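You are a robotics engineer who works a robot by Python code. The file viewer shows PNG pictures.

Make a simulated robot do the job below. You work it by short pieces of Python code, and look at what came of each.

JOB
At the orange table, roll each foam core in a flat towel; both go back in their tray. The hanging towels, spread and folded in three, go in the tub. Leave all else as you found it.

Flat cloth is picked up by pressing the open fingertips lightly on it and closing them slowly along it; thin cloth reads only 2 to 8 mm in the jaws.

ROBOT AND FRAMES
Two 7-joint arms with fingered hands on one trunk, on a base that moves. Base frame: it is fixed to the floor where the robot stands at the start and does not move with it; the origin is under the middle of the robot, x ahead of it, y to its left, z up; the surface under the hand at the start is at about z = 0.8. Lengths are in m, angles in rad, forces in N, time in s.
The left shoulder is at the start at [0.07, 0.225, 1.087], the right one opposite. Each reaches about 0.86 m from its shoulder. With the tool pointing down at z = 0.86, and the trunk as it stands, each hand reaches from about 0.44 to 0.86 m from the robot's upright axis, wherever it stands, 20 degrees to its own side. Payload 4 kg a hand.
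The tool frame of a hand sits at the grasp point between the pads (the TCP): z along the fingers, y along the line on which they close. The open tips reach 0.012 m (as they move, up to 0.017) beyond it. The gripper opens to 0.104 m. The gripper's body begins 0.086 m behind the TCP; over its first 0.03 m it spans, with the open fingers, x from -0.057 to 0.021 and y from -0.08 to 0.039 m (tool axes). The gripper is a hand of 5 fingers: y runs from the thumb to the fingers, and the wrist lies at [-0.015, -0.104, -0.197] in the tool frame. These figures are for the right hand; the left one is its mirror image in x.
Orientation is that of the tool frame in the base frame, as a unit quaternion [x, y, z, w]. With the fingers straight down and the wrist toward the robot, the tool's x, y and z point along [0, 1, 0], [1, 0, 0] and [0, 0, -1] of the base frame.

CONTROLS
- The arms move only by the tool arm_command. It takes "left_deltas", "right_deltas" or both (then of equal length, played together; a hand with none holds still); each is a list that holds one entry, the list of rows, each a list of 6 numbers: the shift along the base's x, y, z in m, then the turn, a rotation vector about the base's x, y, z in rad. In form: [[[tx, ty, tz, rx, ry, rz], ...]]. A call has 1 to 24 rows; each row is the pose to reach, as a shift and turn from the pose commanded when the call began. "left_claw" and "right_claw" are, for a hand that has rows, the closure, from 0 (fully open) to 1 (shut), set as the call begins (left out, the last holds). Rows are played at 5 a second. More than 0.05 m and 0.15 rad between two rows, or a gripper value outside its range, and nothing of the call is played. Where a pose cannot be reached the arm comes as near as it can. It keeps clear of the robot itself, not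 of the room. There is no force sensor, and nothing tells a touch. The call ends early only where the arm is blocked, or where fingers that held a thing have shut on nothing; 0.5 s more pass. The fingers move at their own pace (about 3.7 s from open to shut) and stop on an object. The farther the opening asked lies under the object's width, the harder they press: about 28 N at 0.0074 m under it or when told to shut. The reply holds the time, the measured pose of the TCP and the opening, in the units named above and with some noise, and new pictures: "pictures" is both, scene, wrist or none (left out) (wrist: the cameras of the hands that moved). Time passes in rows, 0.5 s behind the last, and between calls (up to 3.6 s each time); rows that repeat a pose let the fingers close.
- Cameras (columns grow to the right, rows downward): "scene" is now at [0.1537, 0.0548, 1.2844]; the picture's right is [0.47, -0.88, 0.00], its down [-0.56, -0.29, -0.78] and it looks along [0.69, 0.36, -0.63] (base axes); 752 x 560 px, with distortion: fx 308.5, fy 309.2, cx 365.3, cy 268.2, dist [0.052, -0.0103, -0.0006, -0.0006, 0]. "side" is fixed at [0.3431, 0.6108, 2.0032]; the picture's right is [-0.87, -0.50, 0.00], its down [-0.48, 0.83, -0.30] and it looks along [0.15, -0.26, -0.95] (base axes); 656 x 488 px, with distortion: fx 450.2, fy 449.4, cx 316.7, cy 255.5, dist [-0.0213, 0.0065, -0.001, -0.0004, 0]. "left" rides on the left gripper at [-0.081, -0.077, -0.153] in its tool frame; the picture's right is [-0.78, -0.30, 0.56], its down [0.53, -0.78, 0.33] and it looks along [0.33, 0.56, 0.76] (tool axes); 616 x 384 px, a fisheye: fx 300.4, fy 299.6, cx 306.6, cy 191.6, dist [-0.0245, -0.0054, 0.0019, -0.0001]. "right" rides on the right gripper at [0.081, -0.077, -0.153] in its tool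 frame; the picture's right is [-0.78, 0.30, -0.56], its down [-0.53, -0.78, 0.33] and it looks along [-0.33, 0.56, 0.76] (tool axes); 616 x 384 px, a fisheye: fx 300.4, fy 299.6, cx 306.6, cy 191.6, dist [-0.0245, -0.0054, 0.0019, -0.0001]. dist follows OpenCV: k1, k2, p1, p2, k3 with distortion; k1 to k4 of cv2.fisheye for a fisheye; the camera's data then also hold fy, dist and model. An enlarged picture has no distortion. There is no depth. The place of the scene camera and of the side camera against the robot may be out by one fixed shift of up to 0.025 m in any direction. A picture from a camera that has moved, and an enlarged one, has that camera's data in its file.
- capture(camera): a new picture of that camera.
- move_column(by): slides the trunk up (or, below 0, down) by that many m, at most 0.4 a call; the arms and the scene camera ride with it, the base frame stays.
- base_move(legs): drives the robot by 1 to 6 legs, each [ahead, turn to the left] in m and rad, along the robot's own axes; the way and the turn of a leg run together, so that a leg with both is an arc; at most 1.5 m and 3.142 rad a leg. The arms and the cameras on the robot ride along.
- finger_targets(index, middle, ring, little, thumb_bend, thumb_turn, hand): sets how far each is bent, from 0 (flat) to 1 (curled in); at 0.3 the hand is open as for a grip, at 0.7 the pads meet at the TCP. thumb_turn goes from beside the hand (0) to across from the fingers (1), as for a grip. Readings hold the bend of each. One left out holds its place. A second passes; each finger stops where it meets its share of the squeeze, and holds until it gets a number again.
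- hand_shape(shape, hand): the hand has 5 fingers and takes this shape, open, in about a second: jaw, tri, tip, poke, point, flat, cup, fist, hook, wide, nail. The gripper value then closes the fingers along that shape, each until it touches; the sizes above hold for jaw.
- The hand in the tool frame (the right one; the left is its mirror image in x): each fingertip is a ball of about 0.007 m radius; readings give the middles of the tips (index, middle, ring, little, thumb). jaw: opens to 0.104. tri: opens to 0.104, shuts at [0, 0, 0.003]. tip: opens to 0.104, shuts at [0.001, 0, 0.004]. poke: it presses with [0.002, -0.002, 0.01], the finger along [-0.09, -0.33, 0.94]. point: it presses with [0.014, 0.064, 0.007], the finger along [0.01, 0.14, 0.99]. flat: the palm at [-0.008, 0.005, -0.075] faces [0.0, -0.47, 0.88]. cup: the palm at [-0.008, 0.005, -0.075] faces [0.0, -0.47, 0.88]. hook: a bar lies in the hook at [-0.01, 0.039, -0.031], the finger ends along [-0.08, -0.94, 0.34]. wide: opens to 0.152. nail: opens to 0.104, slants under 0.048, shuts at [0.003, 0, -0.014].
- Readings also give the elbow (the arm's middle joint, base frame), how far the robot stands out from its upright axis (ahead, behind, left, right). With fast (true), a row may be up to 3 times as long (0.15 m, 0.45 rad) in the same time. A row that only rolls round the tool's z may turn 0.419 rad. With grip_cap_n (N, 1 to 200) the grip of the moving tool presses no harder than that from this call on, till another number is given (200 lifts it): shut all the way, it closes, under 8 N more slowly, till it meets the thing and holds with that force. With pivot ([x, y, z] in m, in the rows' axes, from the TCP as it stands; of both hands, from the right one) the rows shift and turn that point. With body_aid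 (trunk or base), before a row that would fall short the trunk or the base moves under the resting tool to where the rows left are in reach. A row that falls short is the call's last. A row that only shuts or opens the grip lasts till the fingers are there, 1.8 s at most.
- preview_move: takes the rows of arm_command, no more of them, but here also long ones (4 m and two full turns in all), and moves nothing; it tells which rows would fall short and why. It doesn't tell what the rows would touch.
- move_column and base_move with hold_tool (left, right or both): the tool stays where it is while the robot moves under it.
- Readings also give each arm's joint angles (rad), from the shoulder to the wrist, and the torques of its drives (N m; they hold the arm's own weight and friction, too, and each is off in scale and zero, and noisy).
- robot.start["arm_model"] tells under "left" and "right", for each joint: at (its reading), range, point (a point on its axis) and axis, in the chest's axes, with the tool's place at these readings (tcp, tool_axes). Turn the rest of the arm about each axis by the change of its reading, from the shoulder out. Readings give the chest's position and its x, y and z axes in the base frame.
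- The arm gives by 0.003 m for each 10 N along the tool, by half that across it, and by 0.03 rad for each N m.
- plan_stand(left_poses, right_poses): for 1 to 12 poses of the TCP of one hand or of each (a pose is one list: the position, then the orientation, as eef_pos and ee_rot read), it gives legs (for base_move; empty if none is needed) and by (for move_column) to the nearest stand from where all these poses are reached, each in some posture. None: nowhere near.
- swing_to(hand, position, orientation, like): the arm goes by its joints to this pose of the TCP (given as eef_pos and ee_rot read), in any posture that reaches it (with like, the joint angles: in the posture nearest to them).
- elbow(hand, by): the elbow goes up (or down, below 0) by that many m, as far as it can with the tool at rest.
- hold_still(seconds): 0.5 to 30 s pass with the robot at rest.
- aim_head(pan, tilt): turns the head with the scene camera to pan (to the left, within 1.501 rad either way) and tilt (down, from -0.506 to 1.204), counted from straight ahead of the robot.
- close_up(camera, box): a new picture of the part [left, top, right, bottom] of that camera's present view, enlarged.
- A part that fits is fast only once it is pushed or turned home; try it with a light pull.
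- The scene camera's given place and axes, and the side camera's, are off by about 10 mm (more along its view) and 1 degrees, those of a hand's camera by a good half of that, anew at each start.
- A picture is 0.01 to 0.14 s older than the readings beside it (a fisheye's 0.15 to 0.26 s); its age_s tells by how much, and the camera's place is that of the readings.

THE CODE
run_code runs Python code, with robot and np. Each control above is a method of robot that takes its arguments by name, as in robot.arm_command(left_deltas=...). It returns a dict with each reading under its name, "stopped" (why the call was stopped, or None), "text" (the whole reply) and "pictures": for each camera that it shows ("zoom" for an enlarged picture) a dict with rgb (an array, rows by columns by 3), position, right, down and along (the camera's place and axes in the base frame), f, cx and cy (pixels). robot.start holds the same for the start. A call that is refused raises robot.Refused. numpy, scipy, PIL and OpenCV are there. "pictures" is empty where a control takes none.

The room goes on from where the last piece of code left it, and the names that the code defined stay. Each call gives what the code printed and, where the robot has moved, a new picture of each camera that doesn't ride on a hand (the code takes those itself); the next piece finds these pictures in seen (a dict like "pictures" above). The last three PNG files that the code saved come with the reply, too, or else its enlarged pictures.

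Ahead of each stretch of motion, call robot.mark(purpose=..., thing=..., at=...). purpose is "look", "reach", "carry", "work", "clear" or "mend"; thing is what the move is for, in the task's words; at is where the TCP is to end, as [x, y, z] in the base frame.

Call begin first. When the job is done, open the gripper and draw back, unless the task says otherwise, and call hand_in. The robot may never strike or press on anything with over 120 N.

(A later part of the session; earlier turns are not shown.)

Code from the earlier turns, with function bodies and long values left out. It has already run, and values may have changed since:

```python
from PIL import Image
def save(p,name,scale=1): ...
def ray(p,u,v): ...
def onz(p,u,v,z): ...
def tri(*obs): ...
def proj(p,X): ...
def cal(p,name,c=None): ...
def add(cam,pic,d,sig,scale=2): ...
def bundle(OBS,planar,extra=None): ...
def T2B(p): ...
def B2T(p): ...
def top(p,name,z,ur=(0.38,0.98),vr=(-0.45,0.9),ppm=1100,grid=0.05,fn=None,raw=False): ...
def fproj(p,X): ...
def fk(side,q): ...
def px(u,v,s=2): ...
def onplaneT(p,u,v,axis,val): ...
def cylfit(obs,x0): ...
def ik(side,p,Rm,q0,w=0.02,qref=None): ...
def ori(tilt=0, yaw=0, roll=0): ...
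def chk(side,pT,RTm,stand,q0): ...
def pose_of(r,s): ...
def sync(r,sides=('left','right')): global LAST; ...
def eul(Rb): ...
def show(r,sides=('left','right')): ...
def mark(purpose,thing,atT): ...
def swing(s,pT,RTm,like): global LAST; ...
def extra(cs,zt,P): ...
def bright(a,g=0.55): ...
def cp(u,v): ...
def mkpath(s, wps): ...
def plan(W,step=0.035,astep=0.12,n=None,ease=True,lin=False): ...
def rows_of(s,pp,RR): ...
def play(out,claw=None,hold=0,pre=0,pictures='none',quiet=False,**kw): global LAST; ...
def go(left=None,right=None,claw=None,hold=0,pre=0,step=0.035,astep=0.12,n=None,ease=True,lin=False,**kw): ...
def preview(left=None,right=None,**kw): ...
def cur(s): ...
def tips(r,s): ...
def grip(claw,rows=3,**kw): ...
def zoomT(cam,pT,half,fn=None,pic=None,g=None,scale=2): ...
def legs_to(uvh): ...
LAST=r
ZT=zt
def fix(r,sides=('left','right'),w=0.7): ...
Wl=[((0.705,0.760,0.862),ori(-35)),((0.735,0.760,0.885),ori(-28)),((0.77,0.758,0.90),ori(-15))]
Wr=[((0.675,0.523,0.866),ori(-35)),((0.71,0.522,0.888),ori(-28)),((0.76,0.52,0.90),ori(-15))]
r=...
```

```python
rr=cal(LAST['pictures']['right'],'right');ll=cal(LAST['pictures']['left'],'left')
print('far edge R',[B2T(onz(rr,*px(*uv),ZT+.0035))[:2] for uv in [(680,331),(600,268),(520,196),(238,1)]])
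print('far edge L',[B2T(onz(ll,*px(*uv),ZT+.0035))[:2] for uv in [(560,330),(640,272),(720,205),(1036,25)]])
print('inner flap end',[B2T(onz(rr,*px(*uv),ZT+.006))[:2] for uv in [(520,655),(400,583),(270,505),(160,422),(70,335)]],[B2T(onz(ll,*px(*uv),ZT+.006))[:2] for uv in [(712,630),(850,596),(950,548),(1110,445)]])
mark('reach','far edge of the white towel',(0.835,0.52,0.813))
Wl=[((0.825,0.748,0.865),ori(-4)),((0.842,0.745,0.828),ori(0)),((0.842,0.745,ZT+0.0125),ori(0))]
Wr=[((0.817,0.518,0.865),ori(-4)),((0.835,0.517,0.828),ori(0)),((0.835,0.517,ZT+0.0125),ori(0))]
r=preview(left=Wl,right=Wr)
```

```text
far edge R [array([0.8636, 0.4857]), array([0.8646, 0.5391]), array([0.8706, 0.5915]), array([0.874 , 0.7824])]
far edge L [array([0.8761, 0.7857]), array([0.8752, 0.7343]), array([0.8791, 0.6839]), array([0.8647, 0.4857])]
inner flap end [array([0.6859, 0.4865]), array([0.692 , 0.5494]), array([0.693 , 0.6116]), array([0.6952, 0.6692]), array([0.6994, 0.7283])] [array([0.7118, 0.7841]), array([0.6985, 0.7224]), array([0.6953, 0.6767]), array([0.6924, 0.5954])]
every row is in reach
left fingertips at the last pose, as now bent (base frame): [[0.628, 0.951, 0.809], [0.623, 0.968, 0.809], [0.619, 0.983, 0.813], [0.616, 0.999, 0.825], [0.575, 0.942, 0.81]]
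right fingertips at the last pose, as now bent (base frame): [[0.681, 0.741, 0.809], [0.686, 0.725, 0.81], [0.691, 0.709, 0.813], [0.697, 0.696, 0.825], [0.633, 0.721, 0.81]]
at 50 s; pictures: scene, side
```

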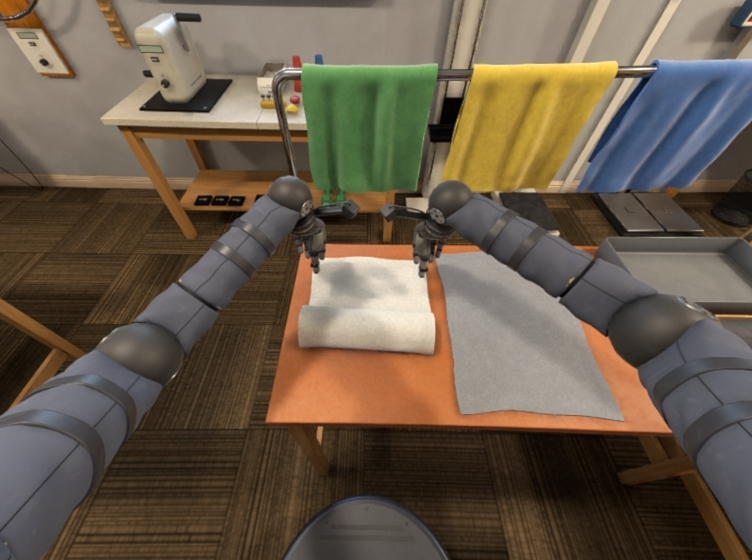

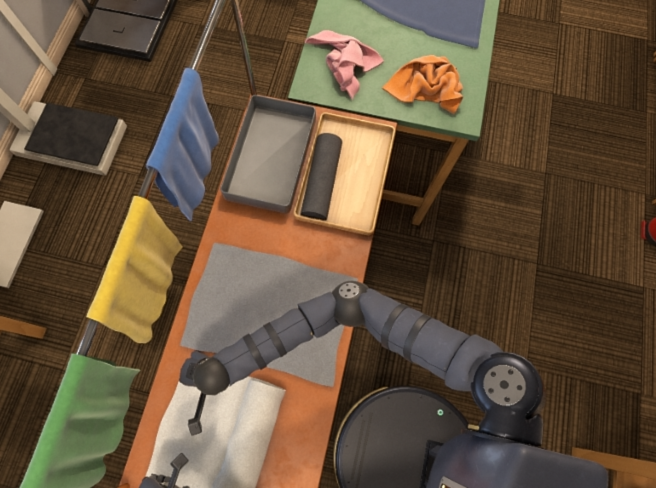

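```python
Wr=[((0.816,0.518,0.865),ori(-4)),((0.833,0.517,0.828),ori(0)),((0.833,0.517,ZT+0.0125),ori(0))]
r=go(left=Wl,right=Wr,step=0.022)
if not r['stopped']:
    r=go(left=[((0.828,0.745,ZT+0.012),ori())],right=[((0.819,0.517,ZT+0.012),ori())],claw={'left':1,'right':1},n=7,hold=1,ease=False,lin=True,pictures='wrist')
    save(r['pictures']['left'],'a.png',2);save(r['pictures']['right'],'b.png',2)
    zoomT('right',cur('right')[0],60,'c.png',scale=1.5)
```

```text
note: ["left joints allow a turn about the tool's z of: [0.873, -0.873]", "right joints allow a turn about the tool's z of: [0.873, -0.873]"]
rows 8
t 52.3 stopped None chest [-0.0525, 0.6473, 1.2512]
  left T [0.8421 0.7449 0.8146] tilt/yaw/roll [-0.  -0.1 -0.2] err [ 0.0001 -0.0001  0.0017] open 0.0366 
    q [0.857, 0.131, -0.789, 0.867, 0.3, -0.948, 0.59] tq [16.2, -0.38, 2.44, 5.13, -0.21, 0.36, 0.03] elbowT [0.46 0.89 1.05]
  right T [0.8335 0.5166 0.8145] tilt/yaw/roll [ 0.1 -0.5  0.1] err [ 0.0005 -0.0004  0.0016] open 0.0378 
    q [0.984, 0.274, -1.204, 0.946, 0.536, -0.894, 0.836] tq [15.75, 0.62, 3.73, 3.87, -0.32, 0.2, 0.0] elbowT [0.47 0.34 1.08]
note: ["left joints allow a turn about the tool's z of: [1.047, -0.873]", "right joints allow a turn about the tool's z of: [1.047, -1.047]"]
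rows 8
t 54.4 stopped None chest [-0.0529, 0.6473, 1.2512]
  left T [0.8277 0.7443 0.8153] tilt/yaw/roll [ 0.1 -0.1 -0.1] err [-0.0003 -0.0007  0.0029] open 0.0 
    q [0.812, 0.164, -0.791, 0.974, 0.281, -0.991, 0.62] tq [14.97, 0.43, 2.74, 4.21, -0.32, 0.08, -0.06] elbowT [0.45 0.9  1.04]
  right T [0.8198 0.5169 0.8153] tilt/yaw/roll [ 0.2 -0.5  0.1] err [ 0.0008 -0.0001  0.0029] open 0.0 
    q [0.96, 0.312, -1.203, 1.04, 0.506, -0.93, 0.878] tq [13.57, 1.45, 2.62, 2.09, -0.17, -0.23, -0.09] elbowT [0.47 0.33 1.07]
at 55 s; pictures: scene, side, a.png, b.png, c.png
```

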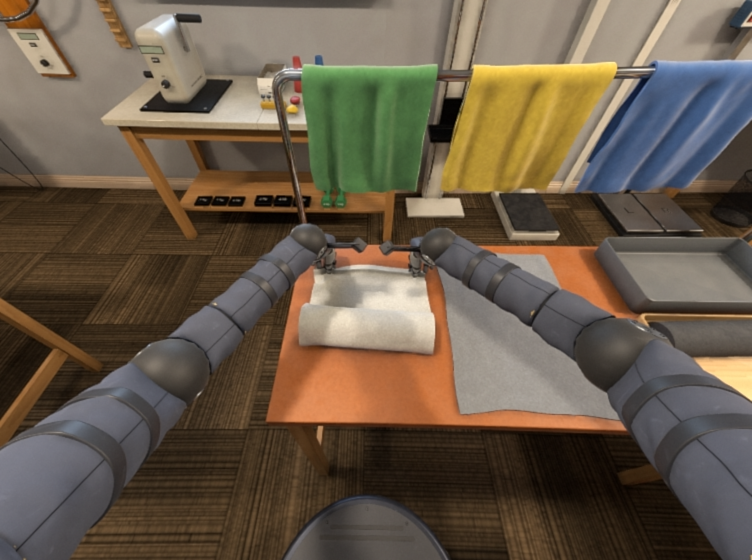

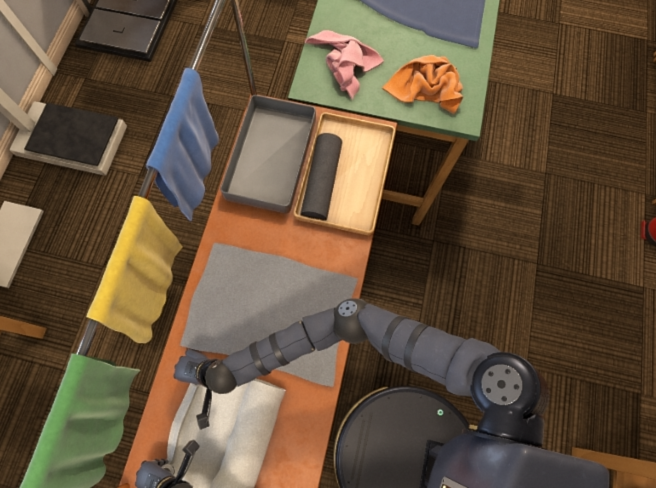

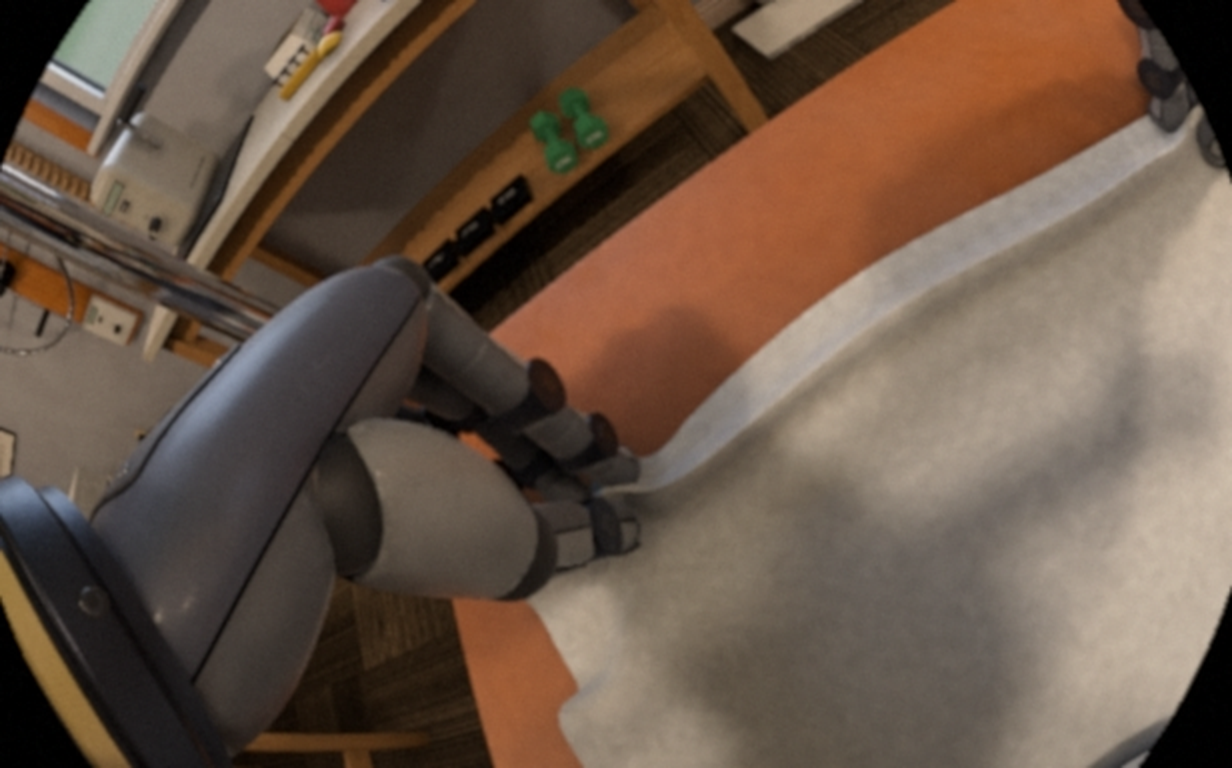

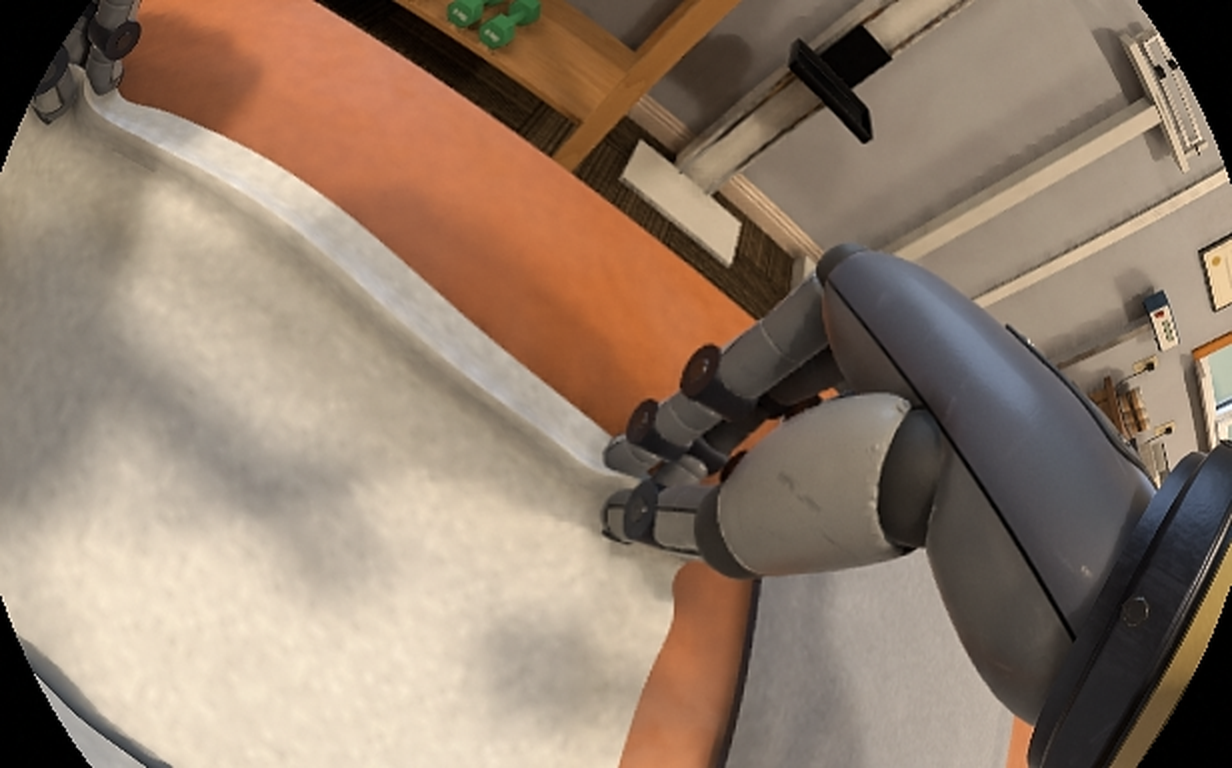

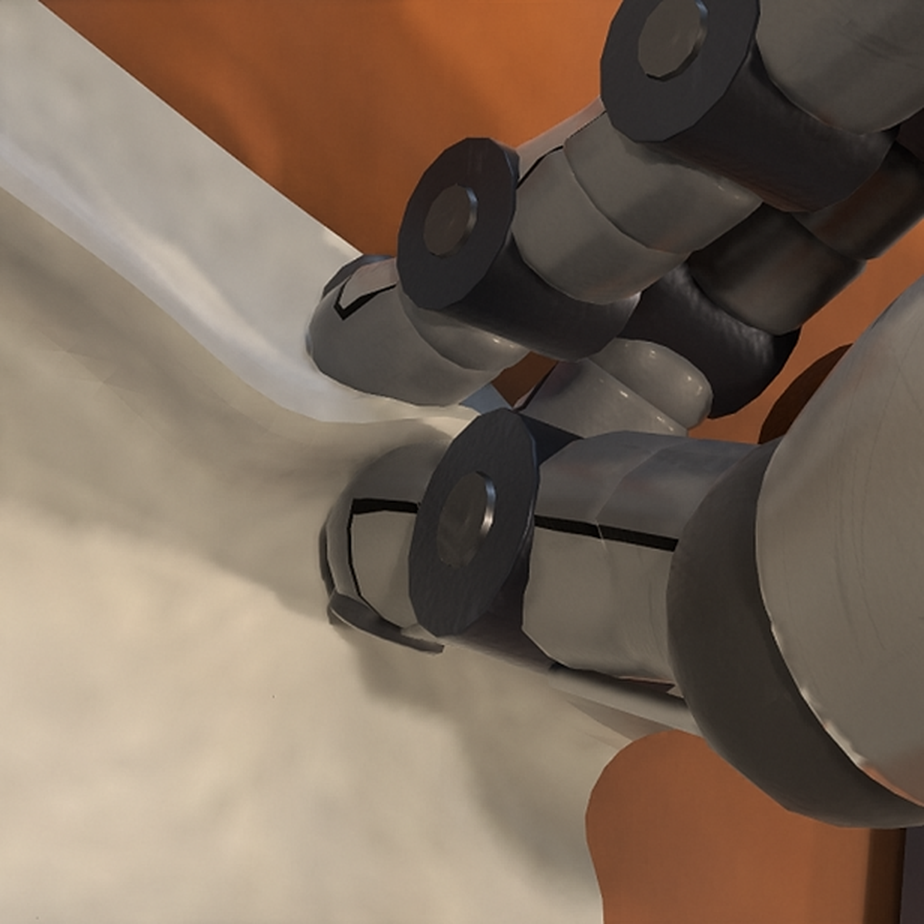

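```python
mark('work','far flap of the white towel round the core',(0.555,0.531,0.845))
Wl=[((0.817,0.745,0.858),ori(0)),((0.769,0.748,0.922),ori(4)),((0.692,0.752,0.946),ori(12)),((0.611,0.757,0.918),ori(24)),((0.582,0.759,0.868),ori(33)),((0.581,0.759,0.846),ori(35))]
Wr=[((0.806,0.517,0.860),ori(0)),((0.755,0.520,0.927),ori(4)),((0.674,0.524,0.953),ori(12)),((0.586,0.529,0.923),ori(24)),((0.555,0.531,0.868),ori(33)),((0.554,0.531,0.844),ori(35))]
r=preview(left=Wl,right=Wr)
if 'every row is in reach' in r['text']:
    r=go(left=Wl,right=Wr,step=0.025,astep=0.09,pictures='wrist')
    save(r['pictures']['left'],'a.png',2);save(r['pictures']['right'],'b.png',2)
    save(robot.close_up(camera='scene',box=[255,240,495,420])['pictures']['zoom'],'c.png',1.5)
```

```text
every row is in reach
left fingertips at the last pose, as now bent (base frame): [[0.356, 0.883, 0.845], [0.351, 0.902, 0.845], [0.339, 0.917, 0.846], [0.33, 0.93, 0.857], [0.343, 0.888, 0.838]]
right fingertips at the last pose, as now bent (base frame): [[0.388, 0.674, 0.843], [0.393, 0.656, 0.843], [0.392, 0.637, 0.844], [0.392, 0.621, 0.855], [0.38, 0.663, 0.836]]
note: ["left joints allow a turn about the tool's z of: [2.269, -1.571]", "right joints allow a turn about the tool's z of: [2.094, -2.094]"]
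rows 18
t 58.9 stopped None chest [-0.0519, 0.6475, 1.2507]
  left T [0.5796 0.7583 0.8466] tilt/yaw/roll [34.7 -0.2 -0. ] err [-0.0014 -0.0007  0.0006] open 0.0 
    q [0.045, 0.625, -0.984, 2.066, -0.848, -1.079, 1.417] tq [5.45, 3.81, 3.49, 5.15, -0.73, -0.27, -0.07] elbowT [0.22 1.04 0.97]
  right T [0.5534 0.5318 0.8447] tilt/yaw/roll [35.  -0.1  0.3] err [-0.0006  0.0008  0.0007] open 0.0 
    q [0.489, 0.696, -1.593, 2.086, -0.787, -1.456, 1.716] tq [6.4, 3.19, 2.35, 4.85, -0.99, -0.76, -0.06] elbowT [0.32 0.22 1.02]
at 59 s; pictures: scene, side, a.png, b.png, c.png
```

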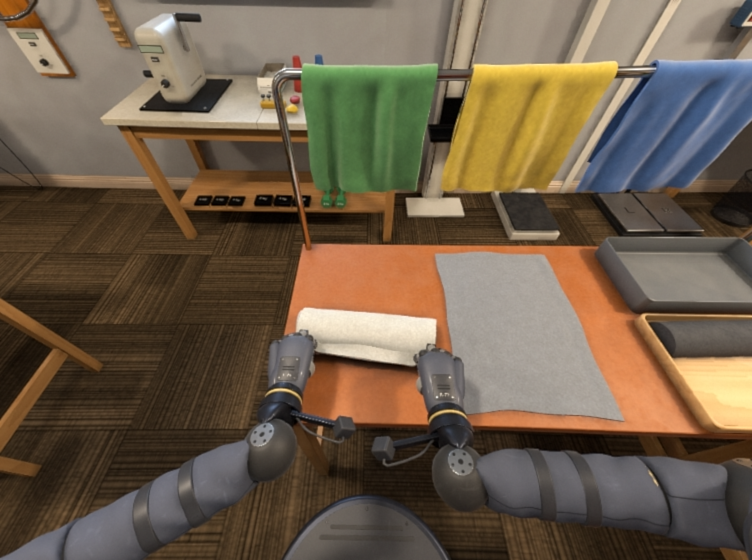

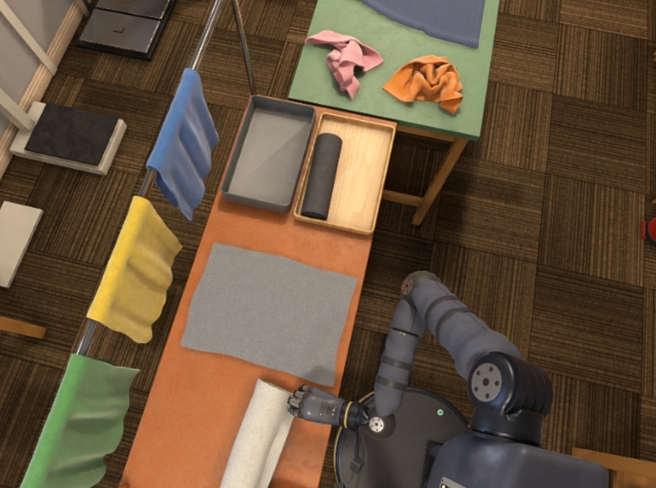

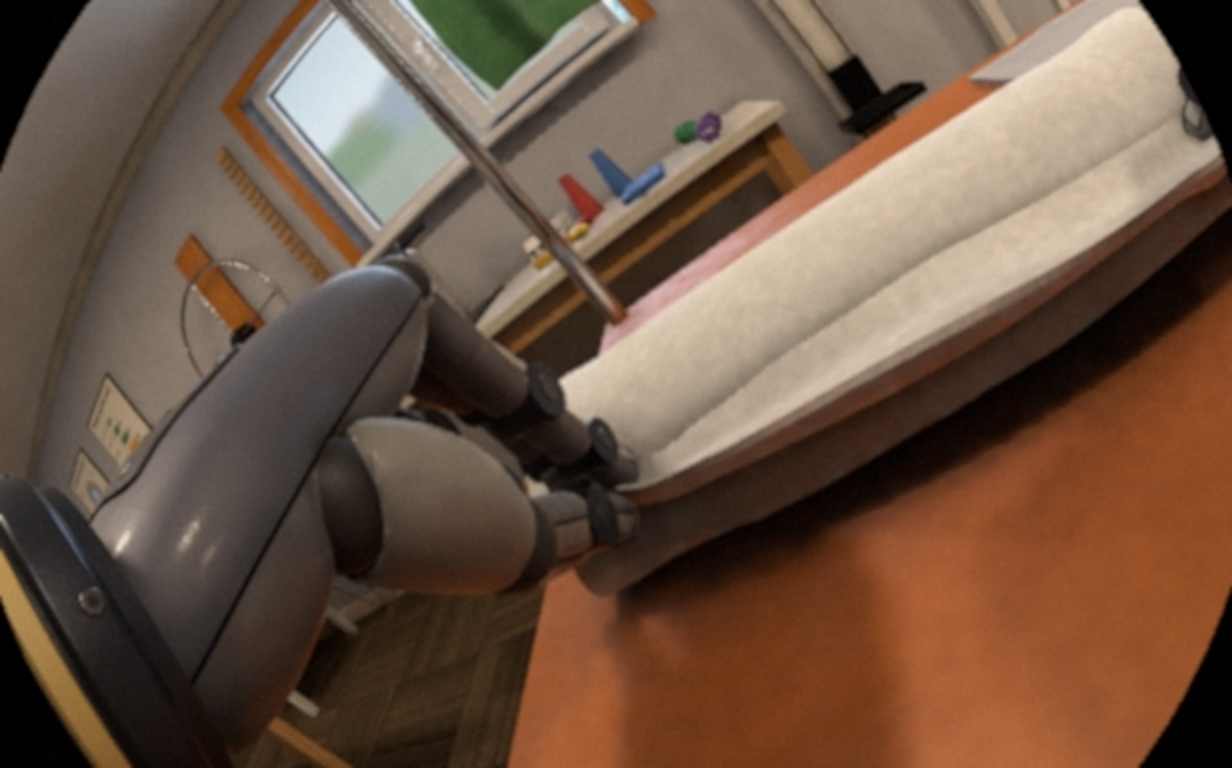

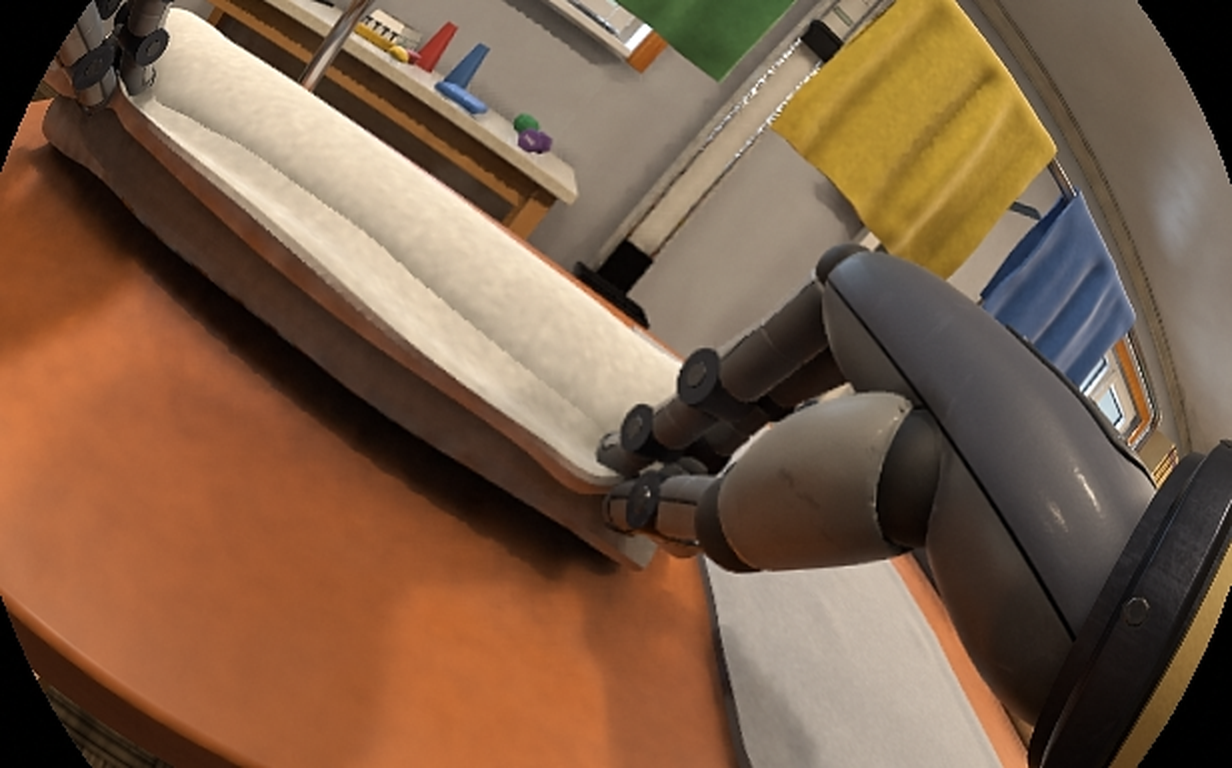

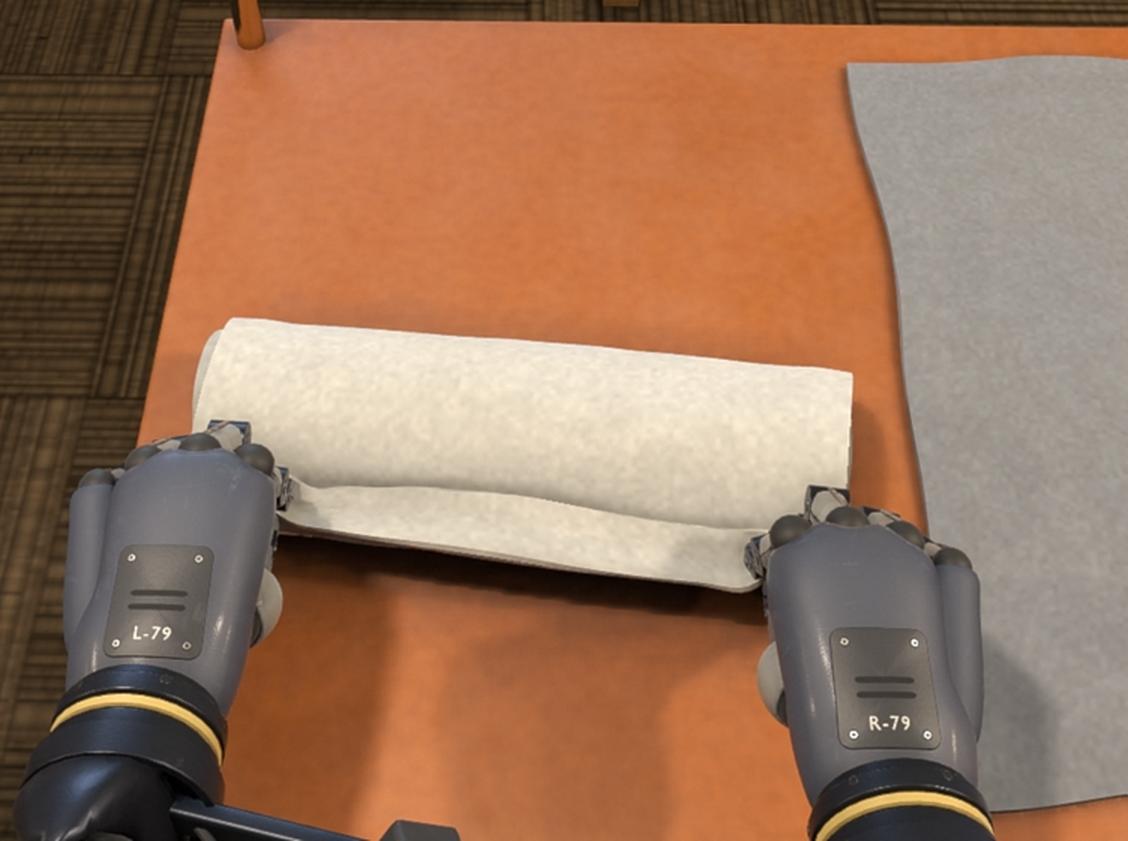

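```python
mark('clear','far flap of the white towel',(0.60,0.63,0.92))
Wl=[((0.562,0.761,0.846),ori(35)),((0.532,0.772,0.868),ori(32)),((0.53,0.83,0.91),ori(22)),((0.56,0.91,0.95),ori(10))]
Wr=[((0.535,0.532,0.845),ori(35)),((0.510,0.537,0.870),ori(28)),((0.54,0.58,0.915),ori(14)),((0.615,0.64,0.915),ori(0,-4))]
r=preview(left=Wl,right=Wr)
if 'every row is in reach' in r['text']:
    r=go(left=Wl,right=Wr,claw={'left':0.6,'right':0.0},pre=3,step=0.028,astep=0.1,pictures='wrist')
    save(r['pictures']['right'],'b.png',2)
    zoomT('left',(0.62,0.76,0.83),70,'a.png',scale=1.6,g=0.8)
    save(robot.close_up(camera='scene',box=[255,240,495,420])['pictures']['zoom'],'c.png',1.5)
```

```text
every row is in reach
left fingertips at the last pose, as now bent (base frame): [[0.293, 1.025, 0.946], [0.288, 1.04, 0.945], [0.277, 1.056, 0.95], [0.273, 1.071, 0.962], [0.278, 1.028, 0.945]]
right fingertips at the last pose, as now bent (base frame): [[0.416, 0.796, 0.91], [0.42, 0.775, 0.91], [0.418, 0.758, 0.915], [0.424, 0.744, 0.927], [0.406, 0.784, 0.911]]
note: ["left joints allow a turn about the tool's z of: [4.363, -0.873]", "right joints allow a turn about the tool's z of: [0.349, -4.189]"]
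rows 14
t 64.0 stopped None chest [-0.0518, 0.6475, 1.2515]
  left T [0.5596 0.91   0.9503] tilt/yaw/roll [10.  -0.2 -0.1] err [-0.0004  0.      0.0003] open 0.0422 
    q [0.188, 1.276, -0.618, 2.424, 0.326, -1.119, 1.175] tq [6.01, 8.95, 5.21, 3.1, -0.78, 0.41, 0.04] elbowT [0.24 1.17 1.15]
  right T [0.615  0.6404 0.9158] tilt/yaw/roll [ 0.1 -4.1  0.2] err [-0.      0.0004  0.0008] open 0.0949 
    q [0.756, 0.251, -1.152, 1.902, 0.188, -1.751, 1.244] tq [11.66, -1.35, 3.98, 4.54, -0.77, 0.19, -0.03] elbowT [0.43 0.35 1.02]
at 67 s; pictures: scene, side, b.png, a.png, c.png
```

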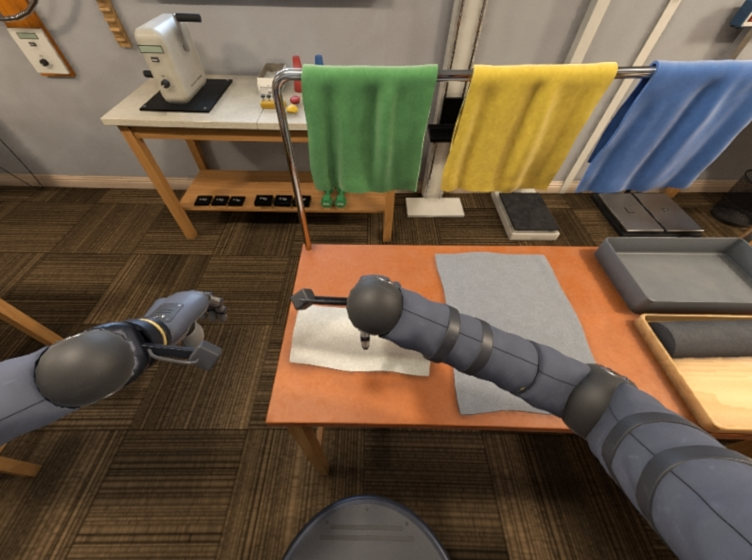

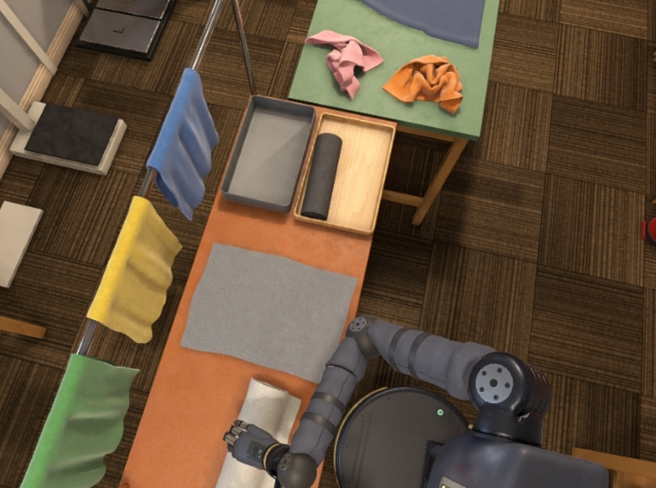

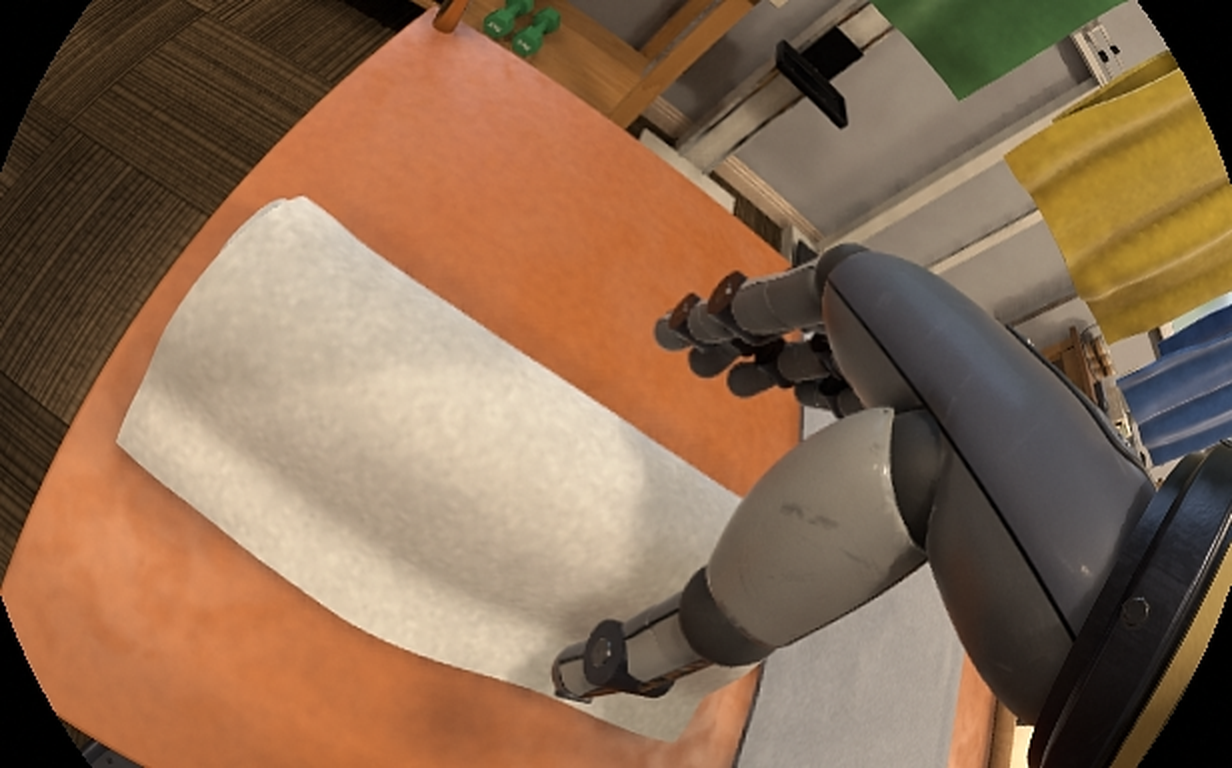

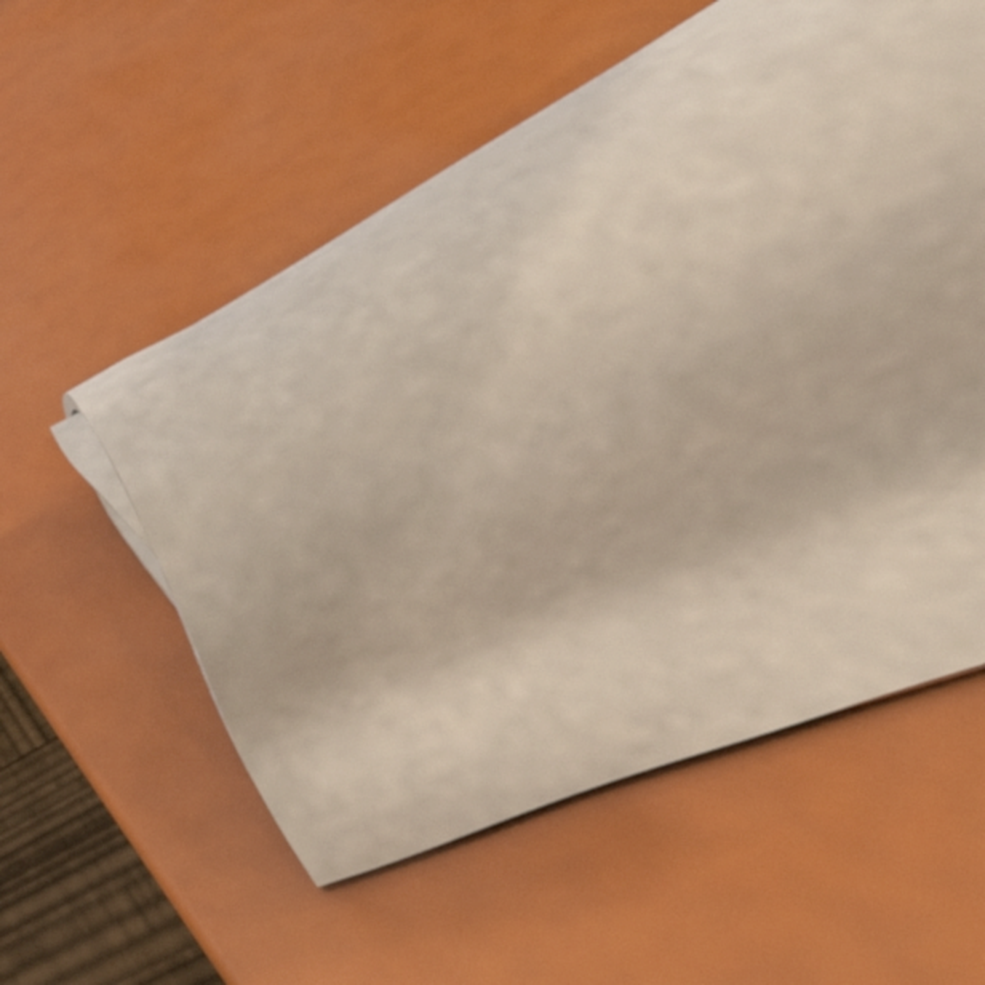

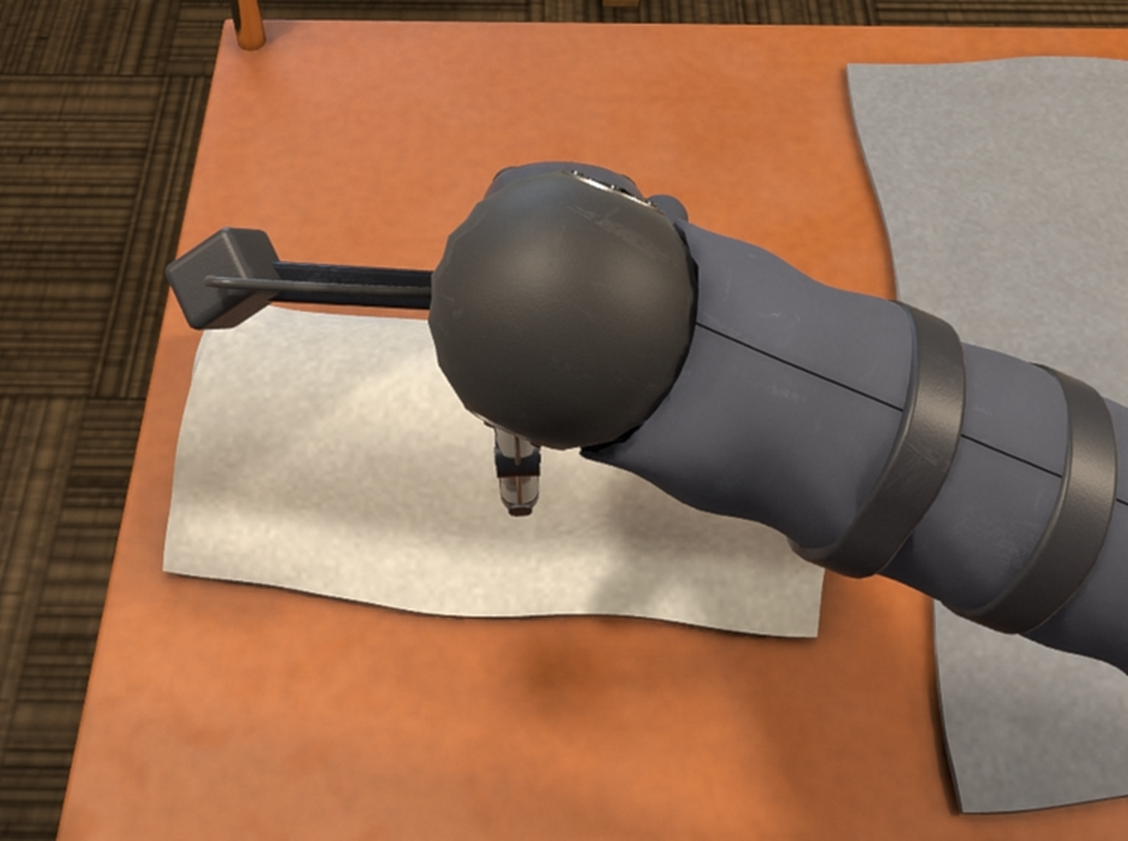

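```python
print(LAST['right_fingertips'],LAST['right_bend'],LAST['right_opening'])
pr_=LAST['pictures']['right']
i1=top(pr_,'right',ZT+0.004,ur=(0.48,0.76),vr=(0.45,0.85),ppm=2000,grid=0.02)
zs_=zoomT('side',(0.62,0.56,0.83),55,'b.png',g=0.9)
i2=top(zs_,'side',ZT+0.02,ur=(0.48,0.76),vr=(0.45,0.85),ppm=2000,grid=0.02)
im=Image.new('RGB',(1600,560));im.paste(i1,(0,0));im.paste(i2,(800,0));im.save('a.png')
r=robot.capture(camera='right');print({k:v for k,v in r.items() if k not in('pictures',)})
```

```text
[[0.0061, 0.0585, 0.0036], [-0.0112, 0.0593, 0.0043], [-0.0278, 0.0588, 0.0007], [-0.0433, 0.0563, -0.0185], [0.0, -0.0598, 0.001]] [0.3, 0.3, 0.3, 0.31, 0.35, 0.97] 0.0949
{'stopped': None, 'text': 'taken', 'taken': ''}
at 71 s; pictures: b.png, a.png
```

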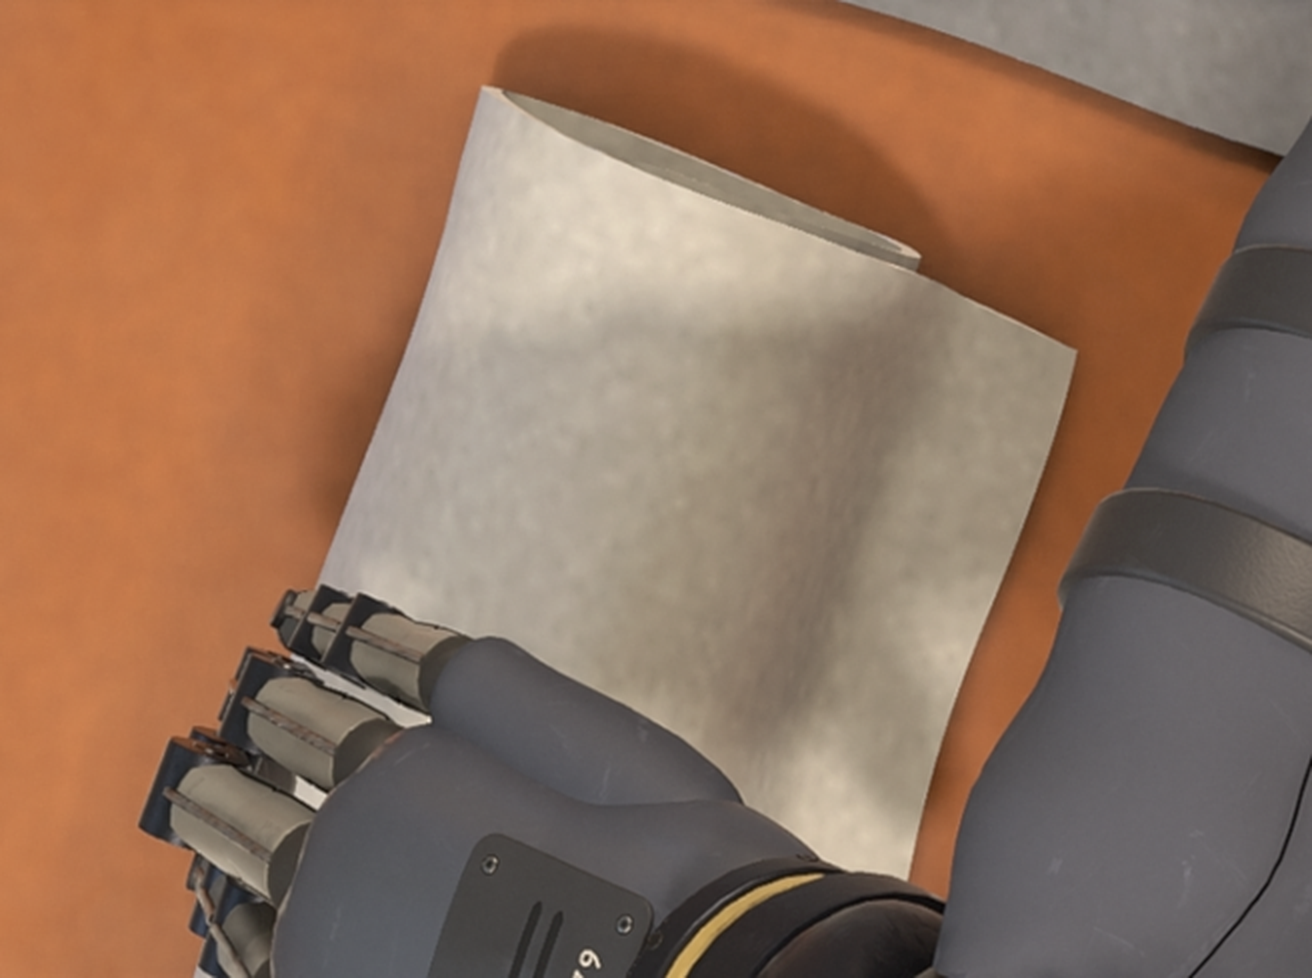

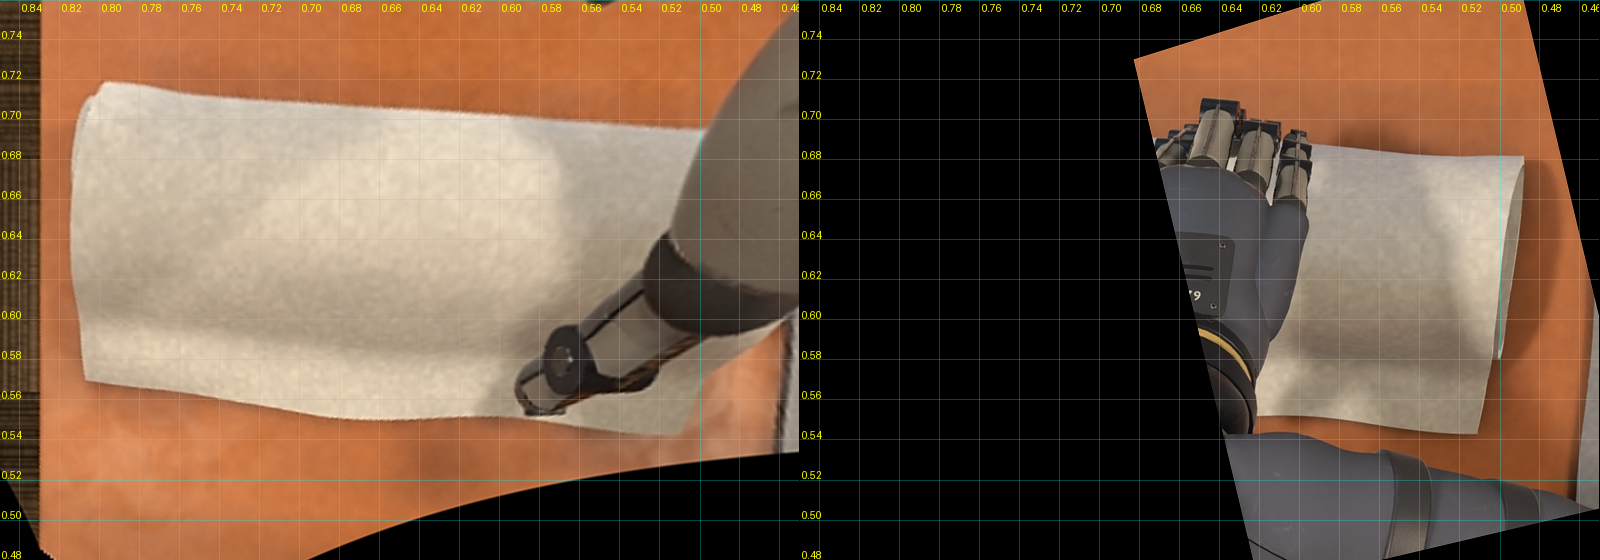

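```python
mark('reach','core rolled in the white towel',(0.642,0.646,0.824))
r=go(right=[((0.642,0.646,0.875),ori(0,-4.5)),((0.642,0.646,0.8235),ori(0,-4.5))],step=0.02,pictures='wrist')
save(r['pictures']['right'],'a.png',1.5)
if not r['stopped']:
    r=grip({'right':1.0},rows=7,grip_cap_n=7,pictures='wrist')
    print(tips(r,'right'))
    save(r['pictures']['right'],'b.png',2)
```

```text
note: ["right joints allow a turn about the tool's z of: [1.047, -3.142]"]
rows 8
t 73.5 stopped None chest [-0.0519, 0.6477, 1.2512]
  right T [0.6416 0.6461 0.8232] tilt/yaw/roll [ 0.  -4.7  0.2] err [-0.0004  0.0001 -0.0003] open 0.0949 
    q [0.682, 0.227, -1.216, 1.635, 0.099, -1.48, 1.276] tq [11.73, -1.28, 3.76, 5.26, -0.82, 0.16, -0.02] elbowT [0.41 0.35 1.  ]
note: ["right joints allow a turn about the tool's z of: [1.047, -3.142]"]
rows 7
t 78.5 stopped None chest [-0.0524, 0.6475, 1.2512]
  right T [0.6408 0.6465 0.8247] tilt/yaw/roll [-0.1 -4.7  0.2] err [-0.0012  0.0005  0.0012] open 0.0834 
    q [0.684, 0.227, -1.215, 1.639, 0.103, -1.484, 1.276] tq [11.42, -1.5, 3.32, 3.91, -0.72, 0.04, -0.04] elbowT [0.41 0.36 1.  ]
[[0.6856 0.6484 0.8185]
 [0.6822 0.6322 0.8205]
 [0.6792 0.6161 0.8236]
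 [0.6777 0.6007 0.8359]
 [0.5851 0.6518 0.8222]]
at 79 s; pictures: scene, side, a.png, b.png
```

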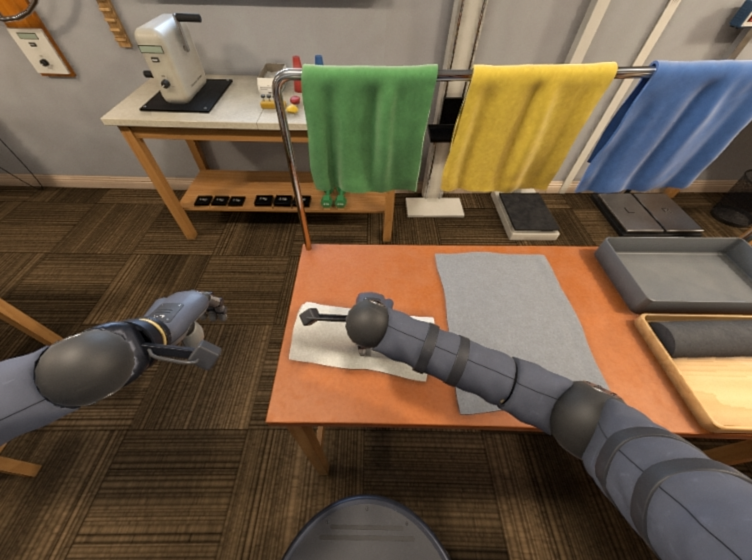

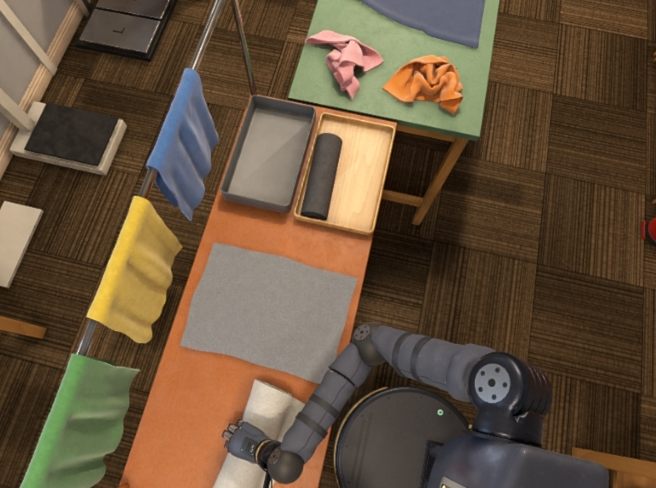

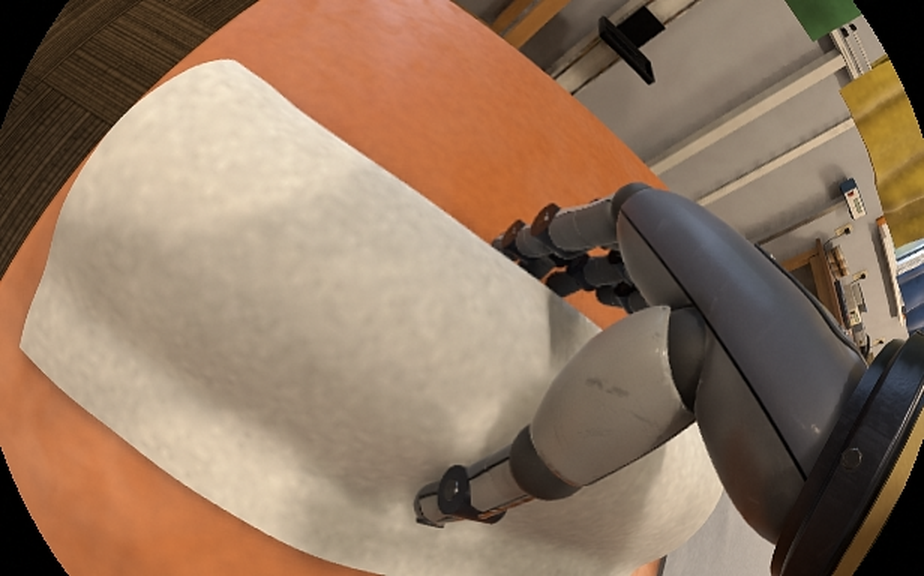

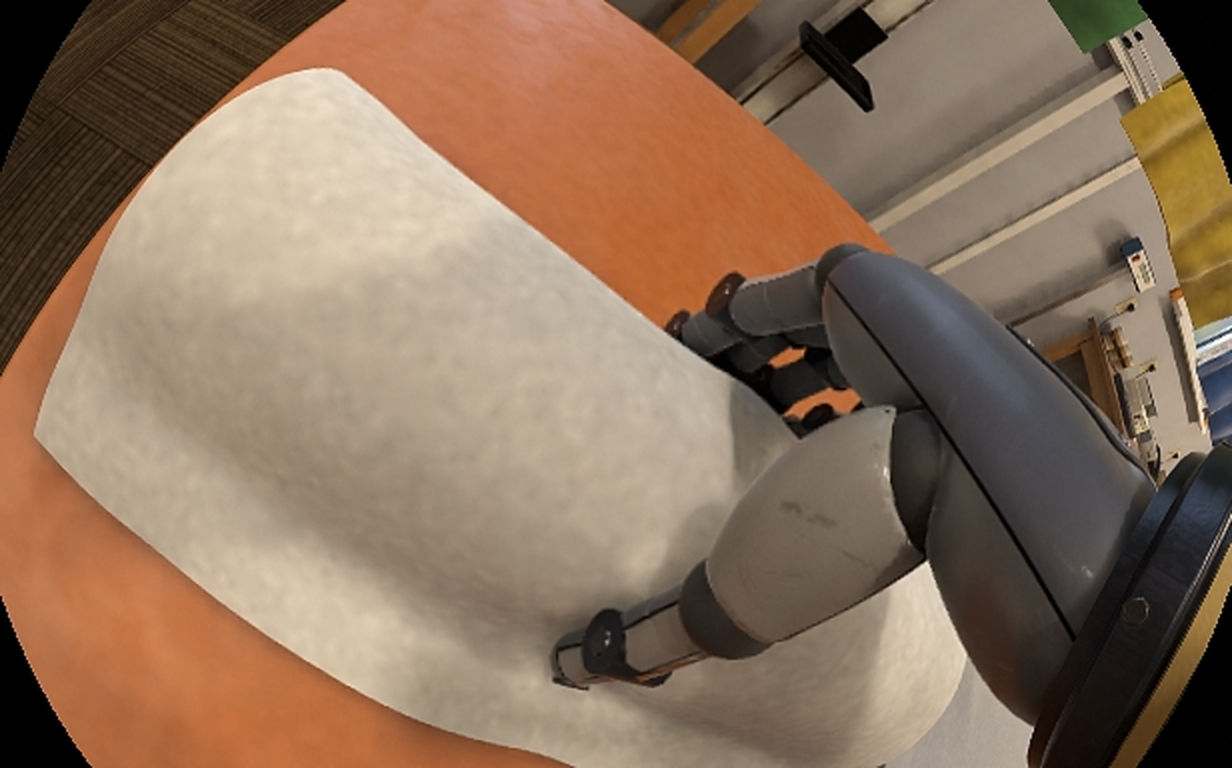

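```python
print(LAST['right_fingertips'],LAST['right_bend'])
zoomT('right',(0.59,0.65,0.822),75,'a.png',scale=1.5)
zoomT('side',(0.63,0.60,0.83),60,'b.png',scale=1.6)
zoomT('left',(0.62,0.72,0.83),90,'c.png',scale=1.5,g=0.8)
```

```text
[[0.0055, 0.0445, 0.0061], [-0.0109, 0.0424, 0.0041], [-0.0272, 0.0408, 0.0009], [-0.0426, 0.0405, -0.0114], [0.0007, -0.056, 0.0026]] [0.41, 0.43, 0.44, 0.47, 0.35, 0.98]
at 79 s; pictures: a.png, b.png, c.png
```

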